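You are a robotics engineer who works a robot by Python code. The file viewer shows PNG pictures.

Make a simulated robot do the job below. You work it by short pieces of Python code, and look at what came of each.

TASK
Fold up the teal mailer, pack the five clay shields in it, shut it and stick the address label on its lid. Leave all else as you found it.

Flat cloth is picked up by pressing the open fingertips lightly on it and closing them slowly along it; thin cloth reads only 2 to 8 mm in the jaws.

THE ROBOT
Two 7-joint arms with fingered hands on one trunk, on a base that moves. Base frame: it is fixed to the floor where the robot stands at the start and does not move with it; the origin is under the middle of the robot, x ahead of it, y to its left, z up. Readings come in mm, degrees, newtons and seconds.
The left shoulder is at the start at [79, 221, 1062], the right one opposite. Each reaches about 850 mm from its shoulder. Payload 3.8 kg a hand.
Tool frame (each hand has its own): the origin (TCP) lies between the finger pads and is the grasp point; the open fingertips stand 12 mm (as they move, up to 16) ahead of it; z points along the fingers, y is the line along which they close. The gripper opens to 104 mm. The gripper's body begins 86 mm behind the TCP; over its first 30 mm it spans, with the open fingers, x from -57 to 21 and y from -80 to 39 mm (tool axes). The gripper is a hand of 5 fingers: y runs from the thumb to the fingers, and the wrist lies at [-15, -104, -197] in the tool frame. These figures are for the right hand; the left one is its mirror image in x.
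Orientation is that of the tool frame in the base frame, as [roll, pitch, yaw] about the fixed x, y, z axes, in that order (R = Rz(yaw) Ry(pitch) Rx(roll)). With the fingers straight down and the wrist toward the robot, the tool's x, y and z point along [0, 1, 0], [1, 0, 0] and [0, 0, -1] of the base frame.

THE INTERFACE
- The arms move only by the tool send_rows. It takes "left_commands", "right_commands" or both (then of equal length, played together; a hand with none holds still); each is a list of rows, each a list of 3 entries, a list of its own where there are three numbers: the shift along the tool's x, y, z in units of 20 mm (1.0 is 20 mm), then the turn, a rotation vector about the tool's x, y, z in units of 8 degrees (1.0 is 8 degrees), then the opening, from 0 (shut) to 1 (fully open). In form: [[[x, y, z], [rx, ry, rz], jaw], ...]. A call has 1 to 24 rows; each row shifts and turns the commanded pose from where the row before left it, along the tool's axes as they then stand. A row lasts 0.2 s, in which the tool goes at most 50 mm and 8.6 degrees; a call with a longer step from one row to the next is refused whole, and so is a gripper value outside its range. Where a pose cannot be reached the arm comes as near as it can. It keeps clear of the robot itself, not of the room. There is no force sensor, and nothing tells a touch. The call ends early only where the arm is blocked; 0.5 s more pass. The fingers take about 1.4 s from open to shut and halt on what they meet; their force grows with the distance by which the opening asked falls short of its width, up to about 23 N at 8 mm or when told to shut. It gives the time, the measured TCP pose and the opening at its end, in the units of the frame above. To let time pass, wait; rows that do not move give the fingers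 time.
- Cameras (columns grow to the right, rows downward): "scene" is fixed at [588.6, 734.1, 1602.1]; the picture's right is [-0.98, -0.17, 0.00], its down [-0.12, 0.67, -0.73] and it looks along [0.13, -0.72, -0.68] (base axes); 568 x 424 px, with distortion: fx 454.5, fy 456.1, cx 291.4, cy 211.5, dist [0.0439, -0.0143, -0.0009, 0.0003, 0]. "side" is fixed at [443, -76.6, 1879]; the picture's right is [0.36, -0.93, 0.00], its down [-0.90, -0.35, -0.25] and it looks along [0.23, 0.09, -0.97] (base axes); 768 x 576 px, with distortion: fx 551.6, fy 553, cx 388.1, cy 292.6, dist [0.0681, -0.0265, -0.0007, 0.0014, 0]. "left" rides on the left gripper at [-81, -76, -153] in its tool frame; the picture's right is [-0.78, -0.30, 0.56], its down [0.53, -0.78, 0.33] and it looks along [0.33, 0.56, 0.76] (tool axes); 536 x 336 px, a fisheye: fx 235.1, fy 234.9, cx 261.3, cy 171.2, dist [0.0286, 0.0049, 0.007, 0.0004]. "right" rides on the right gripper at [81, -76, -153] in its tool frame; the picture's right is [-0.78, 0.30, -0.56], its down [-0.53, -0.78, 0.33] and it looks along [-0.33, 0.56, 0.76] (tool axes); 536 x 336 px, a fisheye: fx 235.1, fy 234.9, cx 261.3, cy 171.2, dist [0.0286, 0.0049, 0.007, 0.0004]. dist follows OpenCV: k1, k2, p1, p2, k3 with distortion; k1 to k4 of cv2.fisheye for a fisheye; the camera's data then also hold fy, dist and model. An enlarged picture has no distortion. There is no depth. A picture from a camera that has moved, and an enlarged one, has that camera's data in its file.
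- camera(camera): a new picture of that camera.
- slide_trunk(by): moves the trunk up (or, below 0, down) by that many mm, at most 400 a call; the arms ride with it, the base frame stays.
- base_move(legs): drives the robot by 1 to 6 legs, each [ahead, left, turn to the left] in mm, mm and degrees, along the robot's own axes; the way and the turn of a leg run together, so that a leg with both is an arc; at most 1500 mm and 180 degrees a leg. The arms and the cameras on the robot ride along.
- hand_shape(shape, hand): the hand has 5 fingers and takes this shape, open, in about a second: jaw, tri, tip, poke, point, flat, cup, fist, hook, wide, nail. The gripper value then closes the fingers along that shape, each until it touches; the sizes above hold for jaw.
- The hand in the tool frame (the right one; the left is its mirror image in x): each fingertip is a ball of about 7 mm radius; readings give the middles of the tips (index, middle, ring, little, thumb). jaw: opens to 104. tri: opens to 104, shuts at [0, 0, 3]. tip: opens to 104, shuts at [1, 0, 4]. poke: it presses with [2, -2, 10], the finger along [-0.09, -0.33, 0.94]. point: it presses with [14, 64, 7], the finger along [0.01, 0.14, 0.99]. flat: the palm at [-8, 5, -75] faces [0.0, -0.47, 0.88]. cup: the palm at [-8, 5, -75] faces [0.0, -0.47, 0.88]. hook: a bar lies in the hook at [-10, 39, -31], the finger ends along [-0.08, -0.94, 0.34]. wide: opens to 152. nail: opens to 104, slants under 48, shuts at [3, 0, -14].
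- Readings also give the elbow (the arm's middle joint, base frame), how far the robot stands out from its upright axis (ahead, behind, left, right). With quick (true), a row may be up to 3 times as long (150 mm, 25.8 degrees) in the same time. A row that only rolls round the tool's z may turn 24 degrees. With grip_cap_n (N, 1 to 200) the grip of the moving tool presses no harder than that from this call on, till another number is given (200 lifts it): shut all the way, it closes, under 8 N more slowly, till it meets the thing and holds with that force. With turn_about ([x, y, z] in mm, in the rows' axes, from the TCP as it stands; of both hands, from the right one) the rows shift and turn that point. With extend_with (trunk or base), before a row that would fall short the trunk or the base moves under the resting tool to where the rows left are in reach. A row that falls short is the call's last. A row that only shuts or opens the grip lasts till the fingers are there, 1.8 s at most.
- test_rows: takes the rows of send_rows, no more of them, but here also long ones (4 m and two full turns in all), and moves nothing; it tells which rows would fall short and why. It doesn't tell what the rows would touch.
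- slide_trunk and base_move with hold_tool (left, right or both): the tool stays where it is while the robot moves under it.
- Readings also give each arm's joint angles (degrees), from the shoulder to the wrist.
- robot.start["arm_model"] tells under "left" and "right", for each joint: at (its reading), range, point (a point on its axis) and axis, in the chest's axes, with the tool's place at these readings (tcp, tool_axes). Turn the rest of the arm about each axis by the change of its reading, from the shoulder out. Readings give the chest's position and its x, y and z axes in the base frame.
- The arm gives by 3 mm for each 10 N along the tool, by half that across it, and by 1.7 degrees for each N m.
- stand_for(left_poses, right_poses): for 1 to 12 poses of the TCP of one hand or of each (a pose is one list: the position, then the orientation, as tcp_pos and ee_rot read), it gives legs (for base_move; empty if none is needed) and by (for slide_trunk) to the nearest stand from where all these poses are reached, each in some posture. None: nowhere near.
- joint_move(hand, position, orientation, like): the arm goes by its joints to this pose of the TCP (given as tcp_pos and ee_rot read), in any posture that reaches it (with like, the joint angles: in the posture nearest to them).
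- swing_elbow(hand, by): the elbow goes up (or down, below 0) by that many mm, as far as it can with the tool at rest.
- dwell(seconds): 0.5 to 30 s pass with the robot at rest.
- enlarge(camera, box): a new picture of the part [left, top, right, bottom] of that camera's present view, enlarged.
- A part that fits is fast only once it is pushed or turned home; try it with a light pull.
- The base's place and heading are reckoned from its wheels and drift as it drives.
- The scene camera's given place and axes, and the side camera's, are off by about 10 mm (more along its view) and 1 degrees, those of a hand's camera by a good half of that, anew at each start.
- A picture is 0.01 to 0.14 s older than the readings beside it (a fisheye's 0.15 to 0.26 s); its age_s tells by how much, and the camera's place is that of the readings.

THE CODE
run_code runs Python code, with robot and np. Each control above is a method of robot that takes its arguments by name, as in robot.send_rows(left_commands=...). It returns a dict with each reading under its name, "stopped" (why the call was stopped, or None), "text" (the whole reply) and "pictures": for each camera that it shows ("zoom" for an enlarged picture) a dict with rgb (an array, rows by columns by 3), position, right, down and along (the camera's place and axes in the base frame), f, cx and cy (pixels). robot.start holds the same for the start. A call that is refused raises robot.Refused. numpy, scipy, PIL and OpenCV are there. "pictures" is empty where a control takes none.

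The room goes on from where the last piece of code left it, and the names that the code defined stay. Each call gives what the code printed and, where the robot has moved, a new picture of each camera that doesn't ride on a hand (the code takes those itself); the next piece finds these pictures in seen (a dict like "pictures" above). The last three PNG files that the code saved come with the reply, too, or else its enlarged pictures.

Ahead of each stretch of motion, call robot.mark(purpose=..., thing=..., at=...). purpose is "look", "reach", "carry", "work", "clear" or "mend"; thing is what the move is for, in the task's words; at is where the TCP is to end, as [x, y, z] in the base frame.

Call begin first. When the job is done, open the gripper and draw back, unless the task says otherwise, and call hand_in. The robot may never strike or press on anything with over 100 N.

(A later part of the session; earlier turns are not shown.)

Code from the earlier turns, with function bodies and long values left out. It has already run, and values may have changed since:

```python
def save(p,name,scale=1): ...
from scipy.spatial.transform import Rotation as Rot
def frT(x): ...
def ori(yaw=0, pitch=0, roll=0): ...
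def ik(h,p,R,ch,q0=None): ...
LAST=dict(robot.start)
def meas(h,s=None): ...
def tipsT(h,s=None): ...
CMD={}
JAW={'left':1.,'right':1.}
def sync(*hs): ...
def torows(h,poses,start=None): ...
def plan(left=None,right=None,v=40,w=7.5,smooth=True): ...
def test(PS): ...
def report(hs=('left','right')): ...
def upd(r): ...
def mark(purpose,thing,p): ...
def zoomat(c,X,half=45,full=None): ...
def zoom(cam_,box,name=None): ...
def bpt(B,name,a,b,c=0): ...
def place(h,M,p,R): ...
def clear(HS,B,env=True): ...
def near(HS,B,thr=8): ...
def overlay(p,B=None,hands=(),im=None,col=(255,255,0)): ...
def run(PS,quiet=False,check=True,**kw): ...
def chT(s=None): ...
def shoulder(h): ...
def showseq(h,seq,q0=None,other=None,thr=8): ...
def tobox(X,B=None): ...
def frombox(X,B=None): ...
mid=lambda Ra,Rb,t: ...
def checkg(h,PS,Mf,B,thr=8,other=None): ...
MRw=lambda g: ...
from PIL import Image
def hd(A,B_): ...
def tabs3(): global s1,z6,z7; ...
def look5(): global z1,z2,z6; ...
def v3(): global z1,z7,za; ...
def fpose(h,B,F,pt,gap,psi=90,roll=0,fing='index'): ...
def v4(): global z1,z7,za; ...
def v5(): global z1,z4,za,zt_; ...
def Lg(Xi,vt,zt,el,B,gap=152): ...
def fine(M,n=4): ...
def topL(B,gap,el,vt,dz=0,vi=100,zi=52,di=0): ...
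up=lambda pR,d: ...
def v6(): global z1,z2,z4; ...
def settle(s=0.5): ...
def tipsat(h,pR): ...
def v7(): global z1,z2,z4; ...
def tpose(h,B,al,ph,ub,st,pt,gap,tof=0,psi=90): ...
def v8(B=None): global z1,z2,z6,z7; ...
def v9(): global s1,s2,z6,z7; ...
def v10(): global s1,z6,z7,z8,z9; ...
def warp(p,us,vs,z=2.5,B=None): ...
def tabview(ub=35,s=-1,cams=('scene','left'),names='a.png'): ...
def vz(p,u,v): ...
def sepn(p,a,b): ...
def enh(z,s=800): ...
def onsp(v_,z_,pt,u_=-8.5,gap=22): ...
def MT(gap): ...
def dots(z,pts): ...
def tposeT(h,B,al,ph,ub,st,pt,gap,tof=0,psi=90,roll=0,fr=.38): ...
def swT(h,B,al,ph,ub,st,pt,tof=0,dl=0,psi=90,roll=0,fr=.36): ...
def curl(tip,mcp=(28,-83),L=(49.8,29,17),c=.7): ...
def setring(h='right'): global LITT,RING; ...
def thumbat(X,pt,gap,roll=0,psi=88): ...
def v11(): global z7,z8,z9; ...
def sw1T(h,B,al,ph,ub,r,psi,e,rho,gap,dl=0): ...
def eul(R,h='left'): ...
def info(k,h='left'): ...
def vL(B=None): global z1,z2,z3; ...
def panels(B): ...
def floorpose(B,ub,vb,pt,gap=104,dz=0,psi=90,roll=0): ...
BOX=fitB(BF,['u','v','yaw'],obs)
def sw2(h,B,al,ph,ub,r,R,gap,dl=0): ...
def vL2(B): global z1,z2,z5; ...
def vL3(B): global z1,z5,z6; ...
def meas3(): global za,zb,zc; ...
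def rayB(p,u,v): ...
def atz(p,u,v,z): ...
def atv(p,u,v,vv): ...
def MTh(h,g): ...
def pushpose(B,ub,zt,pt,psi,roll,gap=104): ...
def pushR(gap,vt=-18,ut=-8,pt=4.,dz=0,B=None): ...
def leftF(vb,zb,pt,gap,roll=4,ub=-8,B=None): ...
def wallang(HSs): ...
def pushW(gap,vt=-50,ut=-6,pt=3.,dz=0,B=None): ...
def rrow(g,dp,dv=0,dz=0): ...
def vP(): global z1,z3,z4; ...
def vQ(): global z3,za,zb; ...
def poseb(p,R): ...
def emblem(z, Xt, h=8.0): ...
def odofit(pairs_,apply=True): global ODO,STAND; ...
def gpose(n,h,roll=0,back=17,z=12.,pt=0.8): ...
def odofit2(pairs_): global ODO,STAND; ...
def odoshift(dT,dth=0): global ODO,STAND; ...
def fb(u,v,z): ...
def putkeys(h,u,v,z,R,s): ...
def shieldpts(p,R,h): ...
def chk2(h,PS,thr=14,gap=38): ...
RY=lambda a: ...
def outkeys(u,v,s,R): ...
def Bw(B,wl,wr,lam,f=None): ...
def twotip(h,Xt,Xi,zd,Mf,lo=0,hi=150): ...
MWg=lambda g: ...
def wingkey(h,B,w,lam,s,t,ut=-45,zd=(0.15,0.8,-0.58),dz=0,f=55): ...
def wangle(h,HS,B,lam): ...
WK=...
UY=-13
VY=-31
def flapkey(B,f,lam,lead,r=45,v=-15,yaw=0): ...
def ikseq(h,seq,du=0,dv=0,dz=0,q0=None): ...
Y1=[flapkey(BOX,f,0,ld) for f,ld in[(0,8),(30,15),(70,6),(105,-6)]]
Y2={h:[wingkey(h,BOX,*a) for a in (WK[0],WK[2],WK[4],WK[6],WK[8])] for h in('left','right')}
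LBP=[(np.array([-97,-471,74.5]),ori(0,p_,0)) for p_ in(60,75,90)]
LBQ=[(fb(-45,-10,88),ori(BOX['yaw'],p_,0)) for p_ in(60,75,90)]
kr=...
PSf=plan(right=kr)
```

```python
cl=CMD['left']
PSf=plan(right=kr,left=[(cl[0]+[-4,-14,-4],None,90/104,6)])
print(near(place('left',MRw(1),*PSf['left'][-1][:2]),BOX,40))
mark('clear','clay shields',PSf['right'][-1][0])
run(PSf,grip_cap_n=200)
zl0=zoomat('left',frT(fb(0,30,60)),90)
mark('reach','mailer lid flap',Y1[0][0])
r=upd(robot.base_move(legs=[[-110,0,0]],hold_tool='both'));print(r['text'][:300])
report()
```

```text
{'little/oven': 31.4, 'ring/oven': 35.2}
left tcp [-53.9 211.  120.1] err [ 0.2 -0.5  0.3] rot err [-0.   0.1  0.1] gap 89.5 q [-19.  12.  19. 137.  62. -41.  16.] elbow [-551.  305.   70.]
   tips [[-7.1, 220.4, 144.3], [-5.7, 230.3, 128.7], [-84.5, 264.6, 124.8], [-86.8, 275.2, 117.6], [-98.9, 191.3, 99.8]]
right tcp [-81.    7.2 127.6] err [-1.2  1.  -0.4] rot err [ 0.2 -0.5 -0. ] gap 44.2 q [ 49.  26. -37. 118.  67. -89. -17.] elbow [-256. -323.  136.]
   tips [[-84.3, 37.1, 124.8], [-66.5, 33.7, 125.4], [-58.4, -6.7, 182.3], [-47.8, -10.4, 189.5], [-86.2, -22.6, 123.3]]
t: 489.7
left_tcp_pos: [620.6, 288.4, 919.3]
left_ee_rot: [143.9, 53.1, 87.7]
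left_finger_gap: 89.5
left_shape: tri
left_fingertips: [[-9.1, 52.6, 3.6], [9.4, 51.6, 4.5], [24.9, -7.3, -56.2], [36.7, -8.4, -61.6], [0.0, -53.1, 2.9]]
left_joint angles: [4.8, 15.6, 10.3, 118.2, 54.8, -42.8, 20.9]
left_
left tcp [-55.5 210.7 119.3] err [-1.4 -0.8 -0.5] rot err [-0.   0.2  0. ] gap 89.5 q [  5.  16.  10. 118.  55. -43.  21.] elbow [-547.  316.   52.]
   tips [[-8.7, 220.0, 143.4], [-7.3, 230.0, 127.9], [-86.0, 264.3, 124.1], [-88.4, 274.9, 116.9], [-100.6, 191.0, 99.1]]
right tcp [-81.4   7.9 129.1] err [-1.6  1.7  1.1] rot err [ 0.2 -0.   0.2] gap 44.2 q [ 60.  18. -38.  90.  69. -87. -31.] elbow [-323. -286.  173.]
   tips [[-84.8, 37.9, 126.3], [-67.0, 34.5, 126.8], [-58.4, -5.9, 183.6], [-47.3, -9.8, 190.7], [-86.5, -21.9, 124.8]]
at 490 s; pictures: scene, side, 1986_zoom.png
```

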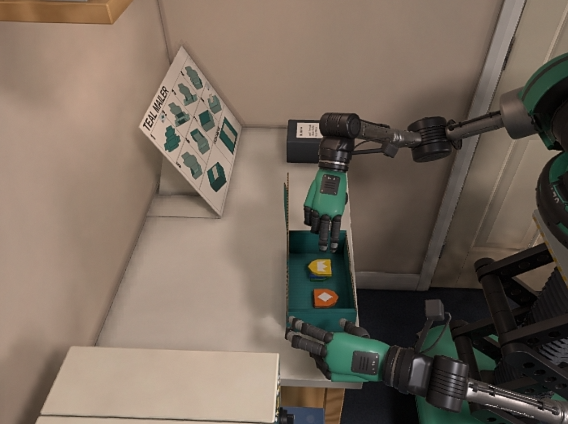

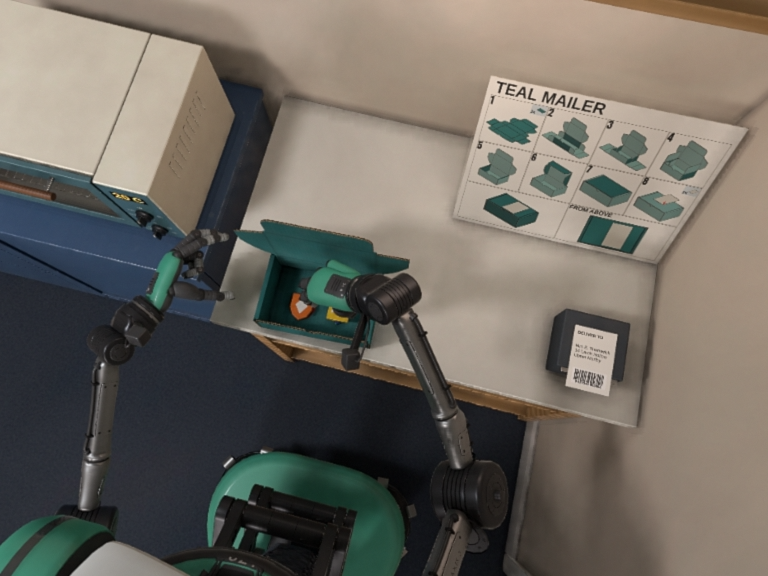

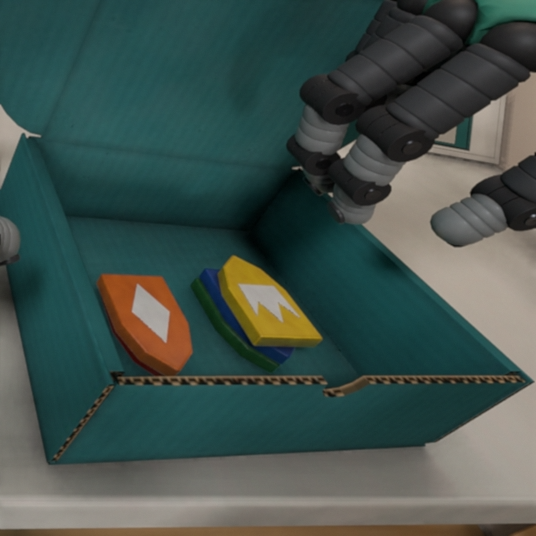

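```python
r=upd(robot.hand_shape(shape='wide',hand='left'));JAW['left']=1.0;sync();report()
zl=zoomat('left',frT(fb(0,30,70)),95);Image.fromarray(overlay(zl,BOX)).resize((1000,1000),Image.LANCZOS).save('a.png')
zr=zoomat('right',frT(fb(0,0,60)),130);Image.fromarray(overlay(zr,BOX)).resize((1000,1000),Image.LANCZOS).save('b.png')
z1=zoom('side',[225,200,425,350]);Image.fromarray(overlay(z1,BOX)).resize((1152,864),Image.LANCZOS).save('c.png')
```

```text
left tcp [-55.8 210.6 119.6] err [0. 0. 0.] rot err [0. 0. 0.] gap 150.6 q [  5.  16.  10. 118.  55. -43.  21.] elbow [-547.  316.   52.]
   tips [[8.8, 243.8, 160.3], [10.3, 251.1, 144.8], [10.0, 263.4, 133.0], [-4.9, 280.5, 121.0], [-135.0, 192.9, 97.7]]
right tcp [-81.9   7.9 129.4] err [0. 0. 0.] rot err [0. 0. 0.] gap 44.2 q [ 60.  18. -38.  90.  69. -87. -31.] elbow [-323. -286.  173.]
   tips [[-85.3, 37.9, 126.6], [-67.5, 34.4, 127.1], [-59.0, -5.9, 183.9], [-47.9, -9.8, 191.1], [-87.0, -21.9, 125.1]]
at 491 s; pictures: scene, side, a.png, b.png, c.png
```

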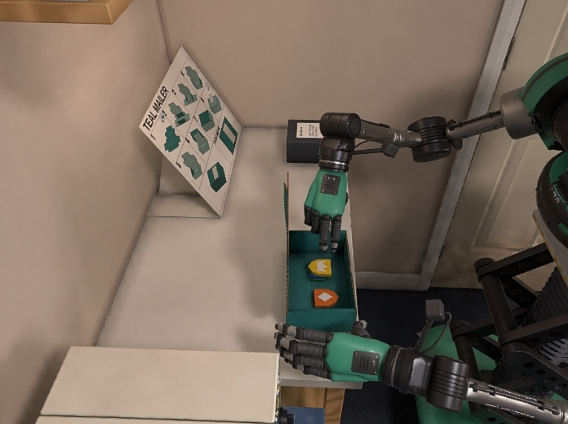

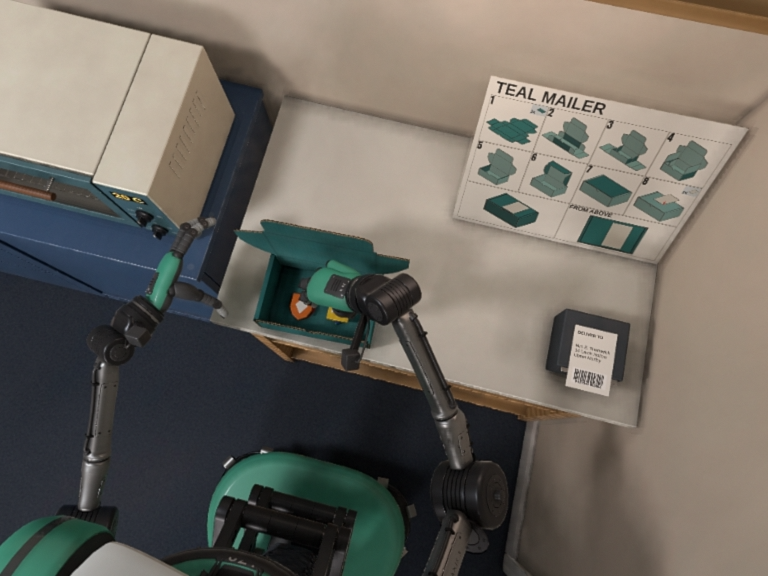

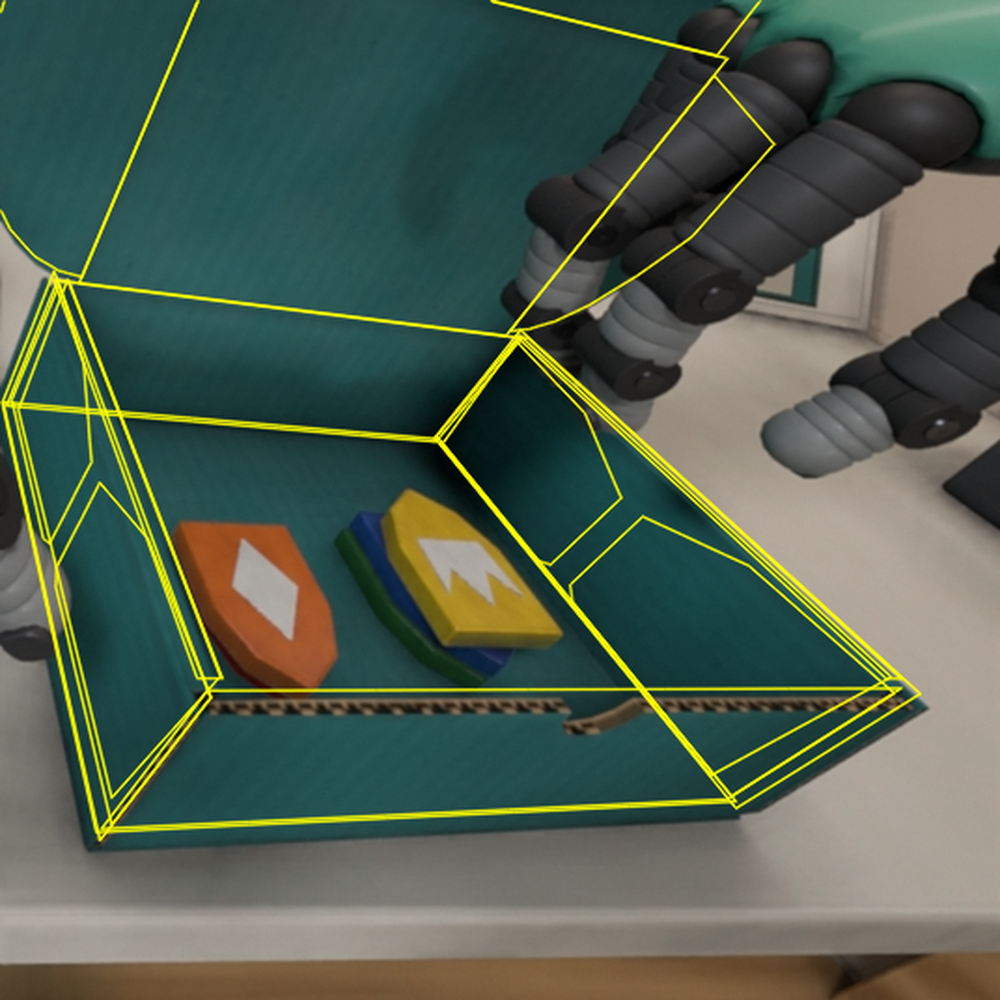

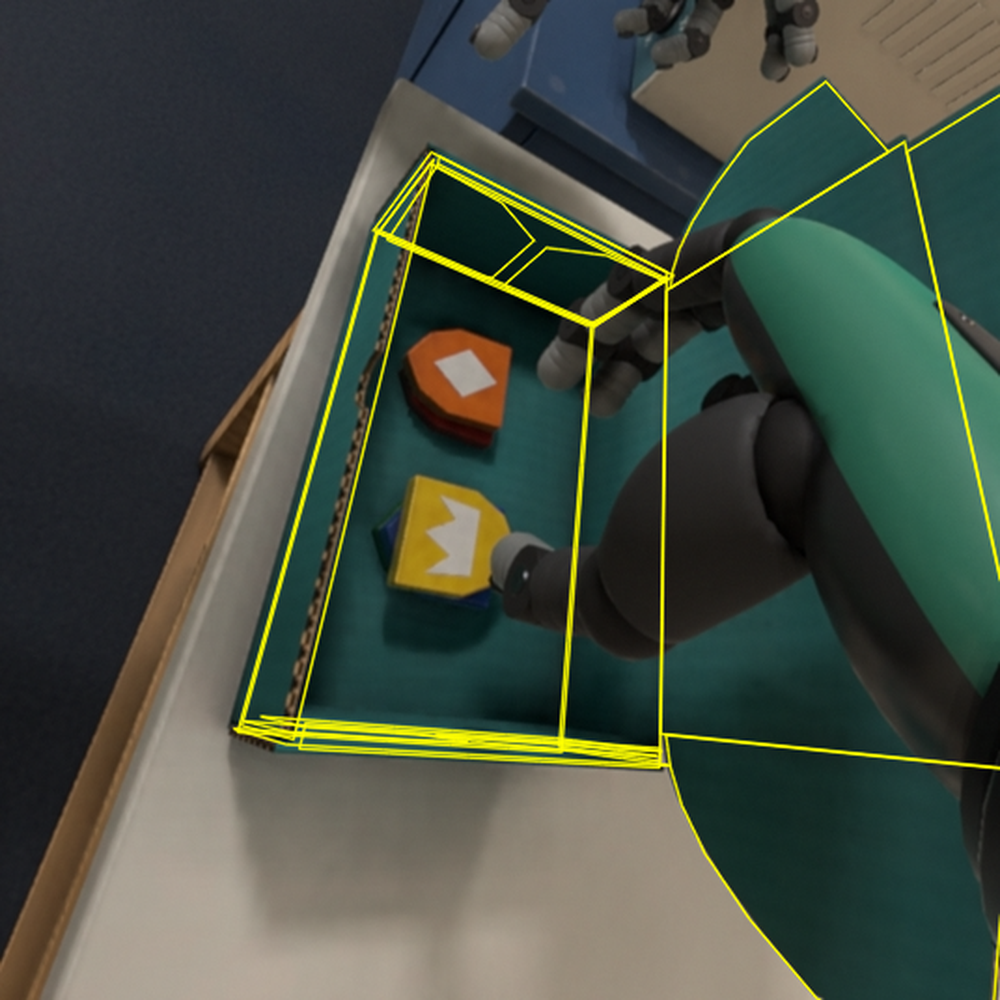

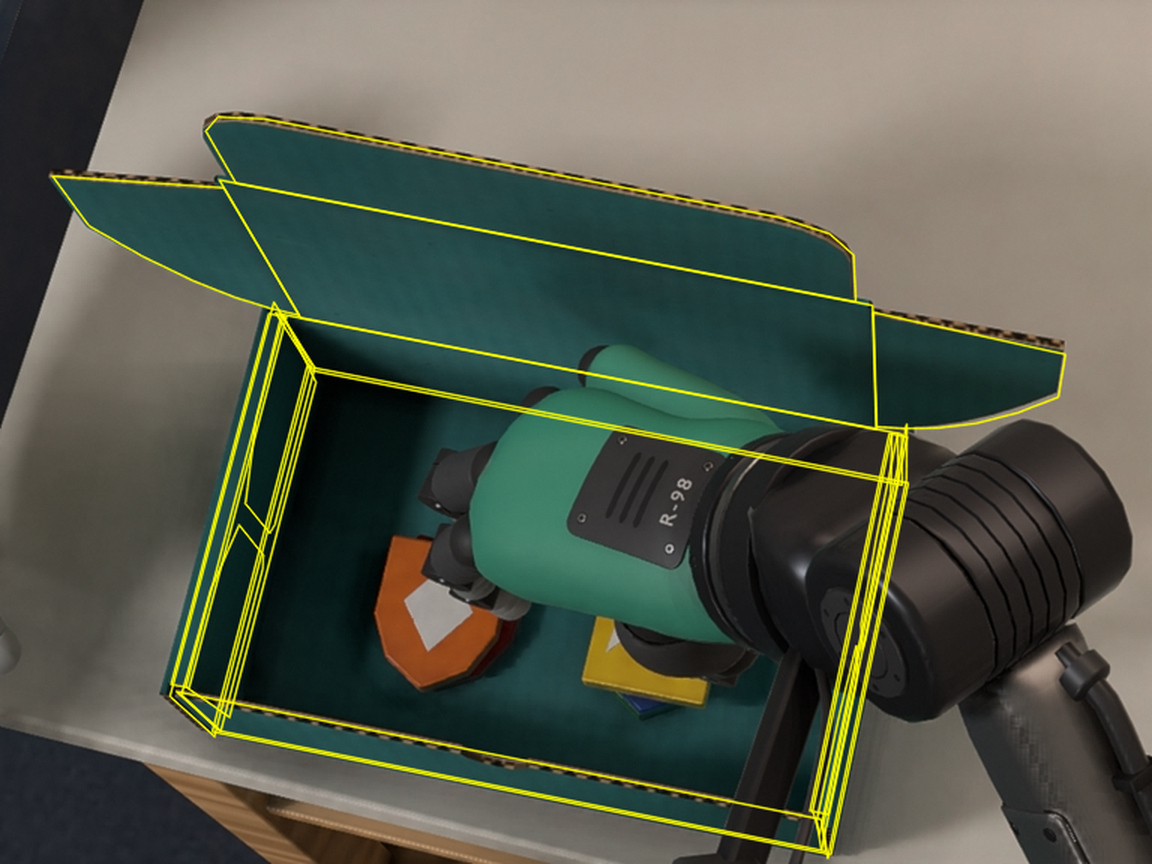

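```python
odoshift([1.5,0]);sync()
print(LAST['left_fingertips']);M_=MRw(1);print({k:np.round(v[-1],1).tolist() for k,v in M_.items()})
for j in (0.8,0.6,0.4,0.2): M_=MRw(j);print(j,j*152,{k:np.round(M_[k][-1,:3],1).tolist() for k in('index','middle','ring','little','thumb')})
for zd in[(0.15,0.8,-0.58),(0.1,0.7,-0.7),(0.25,0.75,-0.6),(0.0,0.85,-0.5)]:
  for a in[(-4,0,64,44),(-20,0,64,44),(-30,0,66,42),(-40,0,66,42)]:
    k=wingkey('left',BOX,*a,zd=zd);HS=place('left',k[2],k[0],k[1])
    print(zd,a,round(k[4]),wangle('left',HS,BOX,0),near(HS,BOX,8))
```

```text
[[-6.2, 81.9, -13.7], [10.7, 80.1, -10.8], [27.4, 79.7, -14.2], [45.6, 68.0, -27.9], [-1.1, -82.9, -13.7]]
{'index': [6.2, 83.0, -14.2, 7.3], 'middle': [-11.6, 83.0, -12.8, 7.3], 'ring': [-28.2, 83.0, -15.9, 7.3], 'little': [-44.7, 74.7, -33.4, 7.0], 'thumb': [-0.3, -84.3, -13.9, 7.5], 'palm': [-26.6, -65.0, -148.0, 26.0], 'wrist': [-15.0, -115.0, -212.0, 48.0], 'cam': [88.0, -84.0, -163.0, 25.0]}
0.8 121.60000000000001 {'index': [6.1, 67.8, -0.9], 'middle': [-11.2, 67.8, -0.1], 'ring': [-28.1, 68.4, -3.9], 'little': [-43.6, 63.5, -22.5], 'thumb': [-0.1, -68.9, -1.9]}
0.6 91.2 {'index': [6.0, 52.6, 3.6], 'middle': [-11.0, 52.6, 4.0], 'ring': [-27.9, 53.6, 0.0], 'little': [-42.9, 51.2, -18.1], 'thumb': [0.0, -53.6, 2.1]}
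0.4 60.800000000000004 {'index': [6.0, 37.4, 3.7], 'middle': [-11.0, 37.4, 4.0], 'ring': [-27.6, 38.4, 0.0], 'little': [-42.6, 37.5, -16.1], 'thumb': [0.0, -38.4, 2.4]}
0.2 30.400000000000002 {'index': [6.0, 22.2, 3.9], 'middle': [-11.0, 22.2, 4.0], 'ring': [-27.3, 23.2, 0.0], 'little': [-42.3, 23.7, -14.0], 'thumb': [0.0, -23.2, 2.7]}
(0.15, 0.8, -0.58) (-4, 0, 64, 44) 123 (np.float64(16.0), 78, 64, 'i') {'index/wingL': -9.3, 'thumb/spL': 0.0, 'thumb/outL': 0.4, 'thumb/inL': 0.6, 'middle/wingL': 2.2, 'thumb/efL': 4.9}
(0.15, 0.8, -0.58) (-20, 0, 64, 44) 132 (np.float64(13.0), 83, 66, 'i') {'index/wingL': -7.8, 'thumb/spL': 0.0, 'thumb/outL': 0.4, 'thumb/inL': 0.6, 'thumb/efL': 4.9}
(0.15, 0.8, -0.58) (-30, 0, 66, 42) 137 (np.float64(18.0), 87, 65, 'i') {'index/wingL': -9.1, 'thumb/spL': 0.0, 'thumb/outL': 0.4, 'thumb/inL': 0.6, 'thumb/efL': 4.9}
(0.15, 0.8, -0.58) (-40, 0, 66, 42) 141 (np.float64(21.0), 88, 65, 'i') {'index/wingL': -10.0, 'thumb/spL': 0.0, 'thumb/outL': 0.4, 'thumb/inL': 0.6, 'thumb/efL': 4.9, 'middle/wingL': 6.2}
(0.1, 0.7, -0.7) (-4, 0, 64, 44) 123 (np.float64(20.0), 85, 64, 'i') {'index/wingL': -9.5, 'thumb/spL': 0.0, 'thumb/outL': 0.4, 'thumb/inL': 0.6, 'middle/wingL': 1.2, 'thumb/efL': 4.9}
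(0.1, 0.7, -0.7) (-20, 0, 64, 44) 132 (np.float64(22.0), 91, 66, 'i') {'index/wingL': -10.1, 'thumb/spL': 0.0, 'thumb/outL': 0.4, 'thumb/inL': 0.6, 'thumb/efL': 4.9, 'middle/wingL': 6.2}
(0.1, 0.7, -0.7) (-30, 0, 66, 42) 137 (np.float64(27.0), 94, 66, 'i') {'index/wingL': -10.2, 'thumb/spL': 0.0, 'thumb/outL': 0.4, 'thumb/inL': 0.6, 'thumb/efL': 4.9, 'middle/wingL': 5.8}
(0.1, 0.7, -0.7) (-40, 0, 66, 42) 141 (np.float64(30.0), 96, 64, 'i') {'index/wingL': -10.5, 'thumb/spL': 0.0, 'thumb/outL': 0.4, 'thumb/inL': 0.6, 'middle/wingL': 2.7, 'thumb/efL': 4.9}
(0.25, 0.75, -0.6) (-4, 0, 64, 44) 123 (np.float64(18.0), 81, 63, 'i') {'index/wingL': -9.4, 'thumb/spL': 0.0, 'thumb/outL': 0.4, 'thumb/inL': 0.6, 'middle/wingL': 1.7, 'thumb/efL': 4.9}
(0.25, 0.75, -0.6) (-20, 0, 64, 44) 132 (np.float64(16.0), 86, 66, 'i') {'index/wingL': -9.0, 'thumb/spL': 0.0, 'thumb/outL': 0.4, 'thumb/inL': 0.6, 'thumb/efL': 4.9, 'middle/wingL': 7.4}
(0.25, 0.75, -0.6) (-30, 0, 66, 42) 137 (np.float64(22.0), 90, 66, 'i') {'index/wingL': -9.8, 'thumb/spL': 0.0, 'thumb/outL': 0.4, 'thumb/inL': 0.6, 'thumb/efL': 4.9, 'middle/wingL': 7.3}
(0.25, 0.75, -0.6) (-40, 0, 66, 42) 141 (np.float64(25.0), 92, 64, 'i') {'index/wingL': -10.2, 'thumb/spL': 0.0, 'thumb/outL': 0.4, 'thumb/inL': 0.6, 'middle/wingL': 4.7, 'thumb/efL': 4.9}
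(0.0, 0.85, -0.5) (-4, 0, 64, 44) 123 (np.float64(13.0), 74, 63, 'i') {'index/wingL': -8.9, 'thumb/spL': 0.0, 'thumb/outL': 0.4, 'thumb/inL': 0.6, 'middle/wingL': 3.3, 'thumb/efL': 4.9}
(0.0, 0.85, -0.5) (-20, 0, 64, 44) 132 (np.float64(8.0), 77, 64, 'i') {'index/wingL': -5.4, 'thumb/spL': 0.0, 'thumb/outL': 0.4, 'thumb/inL': 0.6, 'thumb/efL': 4.9}
(0.0, 0.85, -0.5) (-30, 0, 66, 42) 137 (np.float64(12.0), 81, 66, 'i') {'index/wingL': -6.0, 'thumb/spL': 0.0, 'thumb/outL': 0.4, 'thumb/inL': 0.6, 'thumb/efL': 4.9}
(0.0, 0.85, -0.5) (-40, 0, 66, 42) 141 (np.float64(15.0), 82, 66, 'i') {'index/wingL': -7.8, 'thumb/spL': 0.0, 'thumb/outL': 0.4, 'thumb/inL': 0.6, 'thumb/efL': 4.9}
at 491 s; pictures: none, as the robot has not moved
```

```python
def wkey2(h,B,Xi_box,ut=-45,zd=(0.0,0.85,-0.5),dz=0,vt=105.2):
    sg=1 if h=='left' else -1
    Xi=frombox([Xi_box[0],sg*Xi_box[1],Xi_box[2]],B);Xt=frombox([ut,sg*vt,78+dz],B)
    Qb=panels(B)['base'][0][:3,:3]
    p,R,M,g=twotip(h,Xt,Xi,Qb@np.array([zd[0],-sg*zd[1],zd[2]]),MWg)
    return p,R,M,B,g
for ut in(-45,-35):
 for zd in[(0.0,0.85,-0.5),(0.0,0.95,-0.3)]:
  for z_ in (132,145):
    print('ut',ut,zd,z_)
    for d in(10,16,22,28):
        row=[]
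        for t in(44,48,52,56,60,66):
            k=wkey2('left',BOX,[66.7+d,97.5+t,z_],ut,zd);HS=place('left',k[2],k[0],k[1]);c=clear({n:HS[n] for n in('index','middle','ring','little','palm')},BOX,False)
            row.append('%5.1f(%3d)'%(min(v for (a,b),v in c.items() if b=='wingL'),k[4]))
        print('  d',d,' '.join(row))
```

```text
ut -45 (0.0, 0.85, -0.5) 132
  d 10  -9.3(122)  -6.9(123)  -4.6(125)  -2.0(126)   0.8(127)   5.2(130)
  d 16  -5.8(128)  -3.4(129)  -0.9(130)   1.7(131)   4.3(132)   8.6(135)
  d 22  -2.5(133)  -0.2(134)   2.3(135)   4.9(136)   7.6(138)  11.8(140)
  d 28   0.4(138)   2.7(139)   5.1(140)   7.6(141)  10.2(143)  14.3(145)
ut -45 (0.0, 0.85, -0.5) 145
  d 10  -9.0(128)  -7.5(129)  -5.0(130)  -2.3(131)   0.6(133)   5.1(135)
  d 16  -6.6(133)  -4.1(134)  -1.4(135)   1.2(136)   4.0(138)   8.4(140)
  d 22  -3.5(138)  -1.1(139)   1.5(140)   4.2(141)   7.0(143)  11.4(145)
  d 28  -0.7(143)   1.7(144)   4.1(145)   6.7(146)   9.4(148)  13.6(149)
ut -45 (0.0, 0.95, -0.3) 132
  d 10  -7.2(122)  -5.3(123)  -3.2(125)  -0.9(126)   1.6(127)   5.6(130)
  d 16  -3.2(128)  -1.1(129)   1.1(130)   3.3(131)   5.7(132)   9.6(135)
  d 22   0.5(133)   2.6(134)   4.8(135)   7.2(136)   9.6(138)  13.4(140)
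  d 28   4.0(138)   6.0(139)   8.2(140)  10.5(141)  12.9(143)  16.8(145)
ut -45 (0.0, 0.95, -0.3) 145
  d 10  -7.6(128)  -5.7(129)  -3.4(130)  -1.1(131)   1.5(133)   5.6(135)
  d 16  -3.8(133)  -1.6(134)   0.7(135)   3.0(136)   5.5(138)   9.5(140)
  d 22  -0.2(138)   1.9(139)   4.3(140)   6.7(141)   9.3(143)  13.1(145)
  d 28   3.0(143)   5.2(144)   7.5(145)   9.8(146)  12.4(148)  16.3(149)
ut -35 (0.0, 0.85, -0.5) 132
  d 10  -8.8(114)  -6.6(115)  -4.3(116)  -1.7(117)   1.0(119)   5.3(121)
  d 16  -5.0(119)  -2.8(120)  -0.3(121)   2.1(122)   4.7(124)   8.9(126)
  d 22  -1.5(124)   0.7(125)   3.0(126)   5.5(128)   8.1(129)  12.2(131)
  d 28   1.8(129)   3.9(130)   6.2(131)   8.6(133)  11.1(134)  15.1(136)
ut -35 (0.0, 0.85, -0.5) 145
  d 10  -8.7(119)  -7.1(121)  -4.6(122)  -2.0(123)   0.8(125)   5.2(127)
  d 16  -5.8(124)  -3.4(126)  -0.9(127)   1.7(128)   4.3(129)   8.6(132)
  d 22  -2.4(129)  -0.1(131)   2.3(132)   4.9(133)   7.6(134)  11.8(136)
  d 28   0.7(135)   2.9(136)   5.3(137)   7.8(138)  10.4(139)  14.5(141)
ut -35 (0.0, 0.95, -0.3) 132
  d 10  -6.6(114)  -4.8(115)  -2.9(116)  -0.7(117)   1.7(119)   5.7(121)
  d 16  -2.4(119)  -0.5(120)   1.6(121)   3.7(122)   6.0(124)   9.8(126)
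  d 22   1.6(124)   3.5(125)   5.6(126)   7.8(128)  10.1(129)  13.8(131)
  d 28   5.4(129)   7.2(130)   9.3(131)  11.4(133)  13.7(134)  17.5(136)
ut -35 (0.0, 0.95, -0.3) 145
  d 10  -7.0(119)  -5.1(121)  -3.1(122)  -0.8(123)   1.6(125)   5.7(127)
  d 16  -3.0(124)  -0.9(126)   1.2(127)   3.4(128)   5.8(129)   9.7(132)
  d 22   0.9(129)   2.9(131)   5.1(132)   7.4(133)   9.8(134)  13.6(136)
  d 28   4.5(135)   6.5(136)   8.6(137)  10.9(138)  13.3(139)  17.1(141)
at 491 s; pictures: none, as the robot has not moved
```

```python
ZD0=(0.0,0.9,-0.42)
kA=wkey2('left',BOX,[66.7+24,97.5+52,132],-45,ZD0,vt=106)
print(kA[0],kA[4],near(place('left',kA[2],kA[0],kA[1]),BOX,10))
ev=np.array([-np.sin(np.radians(BOX['yaw'])),np.cos(np.radians(BOX['yaw'])),0]);eu=np.array([ev[1],-ev[0],0]);ez=np.array([0,0,1.])
jA=kA[4]/152
kl=[(kA[0]+4*eu+34*ev+18*ez,mid(CMD['left'][1],kA[1],.8),jA+.03,10),(kA[0]+2*eu+8*ev+14*ez,kA[1],jA,10),(kA[0]+5*ez,kA[1],jA,6)]
k0=flapkey(BOX,0,0,8)
cr=CMD['right']
kr=[(fb(-22,-26,185),mid(cr[1],k0[1],.35),40/104,30),(fb(-5,-18,255),mid(cr[1],k0[1],.8),36/104,30),(k0[0]+[-36,0,36],k0[1],36/104,28),(k0[0]+[-6,0,32],k0[1],36/104,22),(k0[0]+[0,0,12],k0[1],34/104,16),(k0[0],k0[1],32/104,10)]
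PSg=plan(left=kl,right=kr)
checkg('left',PSg,MRw,BOX,thr=14);checkg('right',PSg,lambda j:MTh('right',j*104),BOX,thr=20)
print(np.round([p[0] for p in PSg['right']]).tolist())
Y1k=[(0,8),(15,14),(30,15),(50,12),(70,6),(90,0),(105,-5)]
seq=PSg['right'][1::2]+[(*flapkey(BOX,f,0,ld)[:2],0) for f,ld in Y1k]
print(robot.test_rows(right_commands=torows('right',seq))['text']);test(PSg)
```

```text
[-36.2 163.3 100.3] 137.04299926757812 {'thumb/spL': 0.0, 'thumb/outL': 0.2, 'thumb/inL': 0.9, 'index/wingL': 4.6, 'thumb/efL': 4.9}
left 15 rows {'index/wingL': (4.7, 14), 'thumb/spL': (5.0, 14), 'thumb/outL': (5.1, 14), 'thumb/inL': (5.6, 14), 'thumb/efL': (9.9, 14)}
right 15 rows {'middle/tuck': (14.2, 10), 'index/tuck': (14.4, 10), 'thumb/tuck': (14.5, 14), 'ring/tuck': (14.8, 14)}
[[-80.0, 9.0, 139.0], [-80.0, 10.0, 155.0], [-79.0, 11.0, 170.0], [-78.0, 12.0, 186.0], [-76.0, 14.0, 201.0], [-74.0, 16.0, 217.0], [-70.0, 18.0, 232.0], [-65.0, 20.0, 247.0], [-57.0, 23.0, 262.0], [-39.0, 26.0, 279.0], [-17.0, 27.0, 282.0], [3.0, 27.0, 278.0], [8.0, 27.0, 262.0], [9.0, 27.0, 250.0], [9.0, 27.0, 246.0]]
every row is in reach
right fingertips at the last pose, as now bent (base frame): [[657.0, 114.0, 1014.0], [660.0, 97.0, 1014.0], [612.0, 72.0, 968.0], [607.0, 59.0, 966.0], [668.0, 107.0, 955.0]]
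left 15 rows: every row is in reach
left fingertips at the last pose, as now bent (base frame): [[703.0, 290.0, 942.0], [706.0, 294.0, 925.0], [705.0, 303.0, 910.0], [690.0, 318.0, 895.0], [567.0, 217.0, 885.0]]
right 15 rows: every row is in reach
right fingertips at the last pose, as now bent (base frame): [[733.0, 128.0, 1045.0], [736.0, 110.0, 1045.0], [695.0, 87.0, 1099.0], [695.0, 74.0, 1105.0], [676.0, 109.0, 1038.0]]
at 491 s; pictures: scene, side
```

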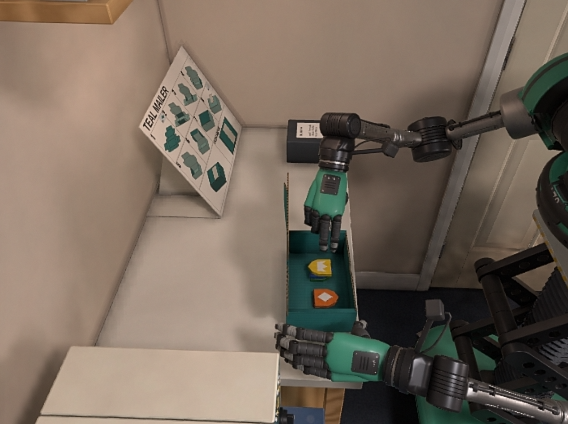

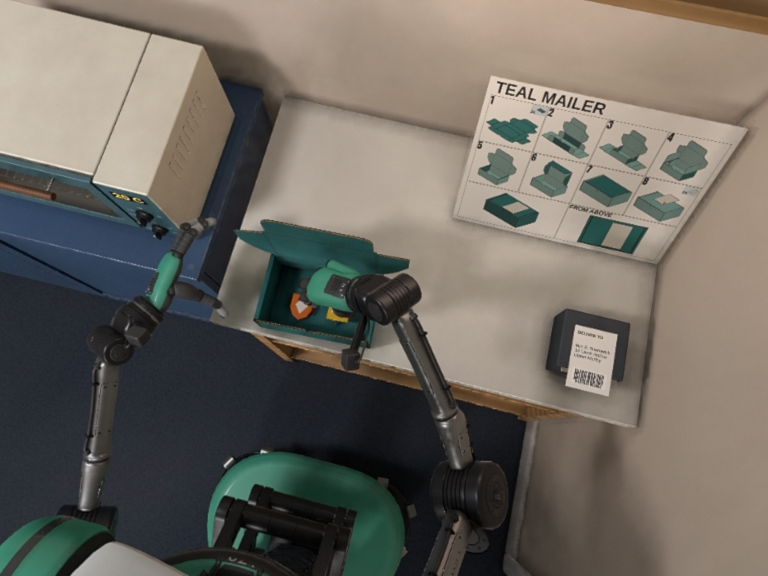

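```python
HL=place('left',kA[2],kA[0],kA[1])
print([round(hd(HL,place('right',MTh('right',3),*flapkey(BOX,f,0,ld)[:2]))) for f,ld in Y1k])
mark('reach','mailer lid flap (left steadies the side wall)',k0[0])
run(PSg);settle(0.5)
print('thumb box',tobox(tipsT('left')[4]),'index',tobox(tipsT('left')[0]))
zl=zoomat('left',frT(tipsT('left')[4]),40);zr=zoomat('right',frT(meas('right')[0]),60)
Image.fromarray(np.hstack([np.array(enh(zl,600)),np.array(enh(zr,600))])).save('a.png')
z2=zoom('scene',[235,150,405,350]);Image.fromarray(overlay(z2,BOX)).resize((z2['rgb'].shape[1]*3//2,z2['rgb'].shape[0]*3//2),Image.LANCZOS).save('b.png')
z1=zoom('side',[190,200,390,350]);save(z1,'c.png',1.3)
```

```text
[178, 146, 110, 85, 86, 79, 56]
left tcp [-37.5 164.1 105.8] err [-1.3  0.8  0.5] rot err [-0.2 -0.   0.2] gap 139.2 q [  7.  12.   4. 110.  68. -34.  13.] elbow [-536.  294.   48.]
   tips [[25.4, 195.0, 137.2], [27.7, 201.9, 122.7], [29.7, 211.3, 109.1], [19.4, 233.6, 98.5], [-108.0, 145.8, 84.3]]
right tcp [  7.5  28.5 244.7] err [-1.1  1.2 -1.6] rot err [ 0.1  0.  -0.1] gap 33.5 q [ 85.  11. -56.  86.  33. -93.  51.] elbow [-272. -244.  275.]
   tips [[30.0, 38.2, 243.9], [31.6, 20.9, 244.4], [-6.0, 2.5, 297.9], [-7.8, -9.2, 304.9], [-15.8, 28.2, 239.3]]
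thumb box [[-45.7 108.7  84.4]] index [[ 89.9 151.7 137.3]]
at 495 s; pictures: scene, side, a.png, b.png, c.png
```

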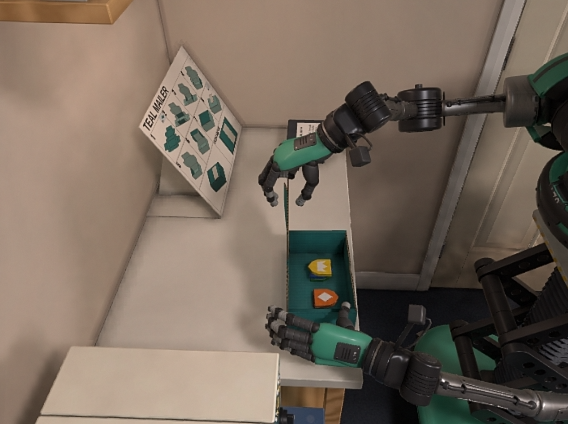

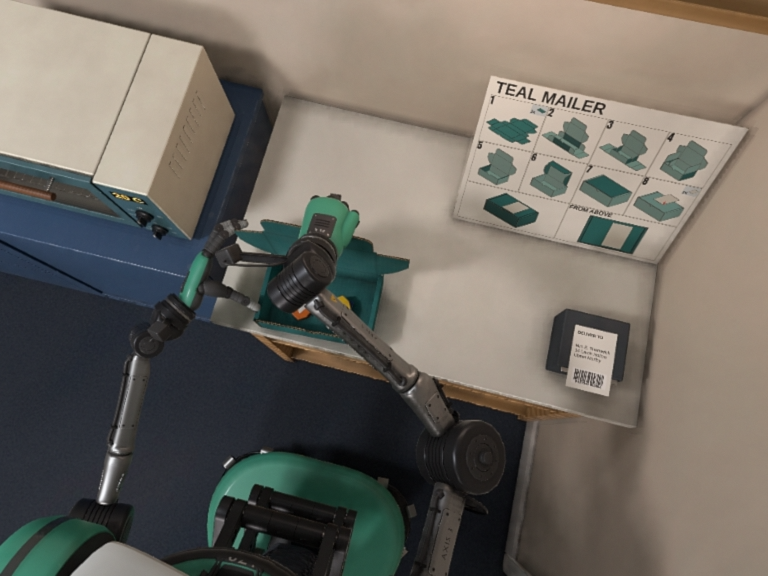

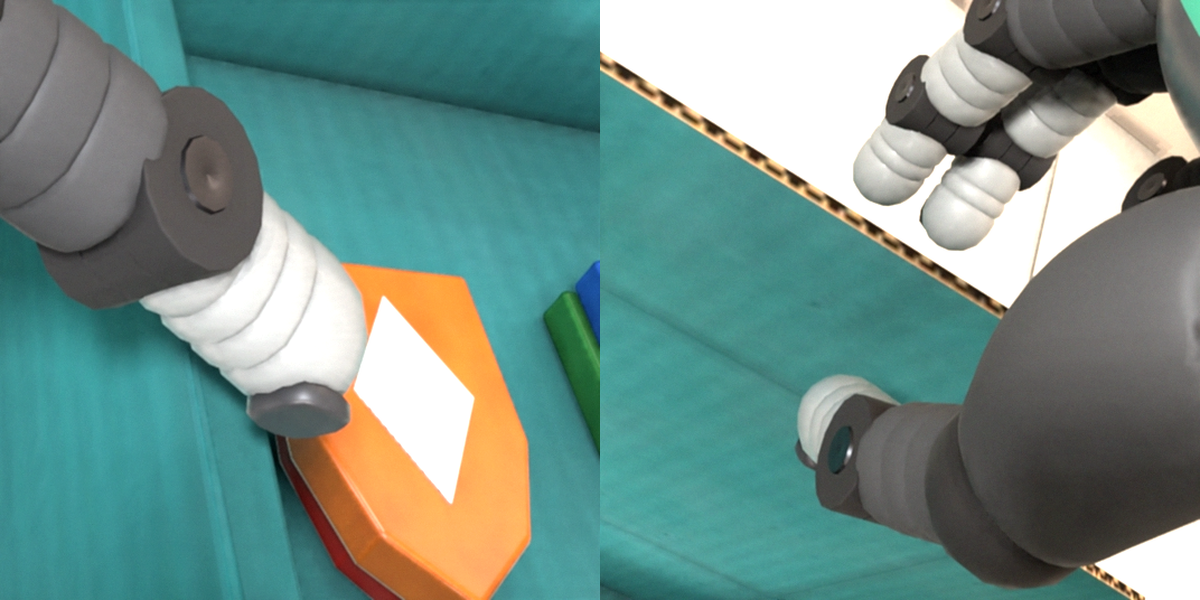

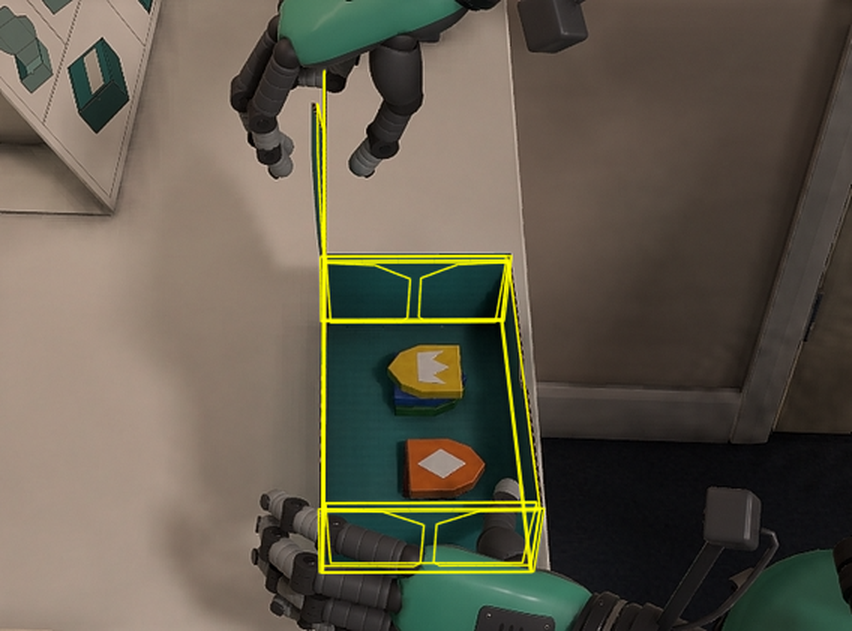

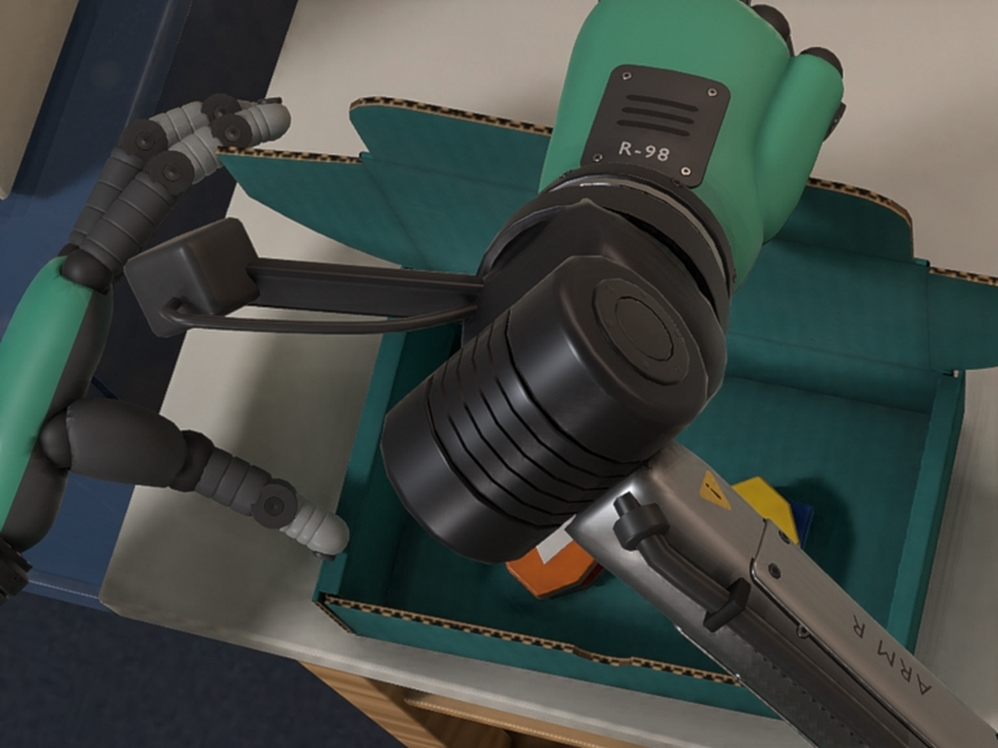

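```python
cl=CMD['left'];cr=CMD['right']
pl1=cl[0]-3.0*ev+1.0*eu
mark('reach','mailer lid flap (left steadies the side wall)',cr[0])
run({'left':[(pl1-3*ez,cl[1],jA),(pl1-7*ez,cl[1],jA),(pl1-10*ez,cl[1],jA),(pl1-10*ez,cl[1],jA)],'right':[(cr[0]+[0.5,0,0],cr[1],22/104),(cr[0]+[0.5,0,0],cr[1],12/104),(cr[0]+[0.5,0,0],cr[1],4/104),(cr[0]+[0.5,0,0],cr[1],0)]},grip_cap_n=200)
settle(0.5);report()
print('thumb box',tobox(tipsT('left')[4]),'index',tobox(tipsT('left')[0]))
zl=zoomat('left',frT(tipsT('left')[4]),40);zr=zoomat('right',frT(meas('right')[0]),60)
Image.fromarray(np.hstack([np.array(enh(zl,600)),np.array(enh(zr,600))])).save('a.png')
z2=zoom('scene',[235,150,405,350]);Image.fromarray(overlay(z2,BOX)).resize((z2['rgb'].shape[1]*3//2,z2['rgb'].shape[0]*3//2),Image.LANCZOS).save('b.png')
z1=zoom('side',[190,200,390,350]);save(z1,'c.png',1.3)
```

```text
left tcp [-35.4 158.6  97.1] err [-0.4 -1.7  1.8] rot err [-0.5  0.4  0.6] gap 144.2 q [  7.  12.   4. 108.  68. -33.  12.] elbow [-538.  292.   46.]
   tips [[27.5, 190.1, 127.9], [29.8, 196.9, 113.3], [31.5, 206.3, 99.6], [21.0, 228.4, 89.0], [-111.9, 139.4, 76.5]]
right tcp [  6.9  25.9 244.9] err [-2.2 -1.4 -1.4] rot err [ 0.2  0.  -0.1] gap 0.0 q [ 85.  11. -56.  86.  33. -93.  51.] elbow [-272. -244.  275.]
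   tips [[10.3, 38.1, 241.1], [11.7, 17.4, 242.0], [-6.6, 0.8, 307.7], [-6.2, -12.5, 312.9], [-1.0, 27.7, 241.3]]
left tcp [-35.5 159.4  97. ] err [-0.5 -0.9  1.7] rot err [-0.4  0.4  0.6] gap 144.2 q [  7.  12.   4. 108.  68. -33.  12.] elbow [-538.  292.   46.]
   tips [[27.4, 190.8, 127.9], [29.6, 197.7, 113.3], [31.4, 207.1, 99.7], [20.9, 229.3, 89.1], [-115.9, 141.5, 77.9]]
right tcp [  8.   26.8 245.6] err [-1.1 -0.6 -0.7] rot err [ 0.2  0.  -0.2] gap 0.0 q [ 85.  11. -56.  86.  32. -93.  51.] elbow [-272. -244.  275.]
   tips [[11.3, 38.5, 242.3], [13.2, 19.4, 241.8], [-4.1, 0.6, 309.6], [-5.3, -11.6, 313.6], [-0.0, 28.6, 242.0]]
thumb box [[-53.8 104.8  77.9]] index [[ 91.6 147.5 127.9]]
at 500 s; pictures: scene, side, a.png, b.png, c.png
```

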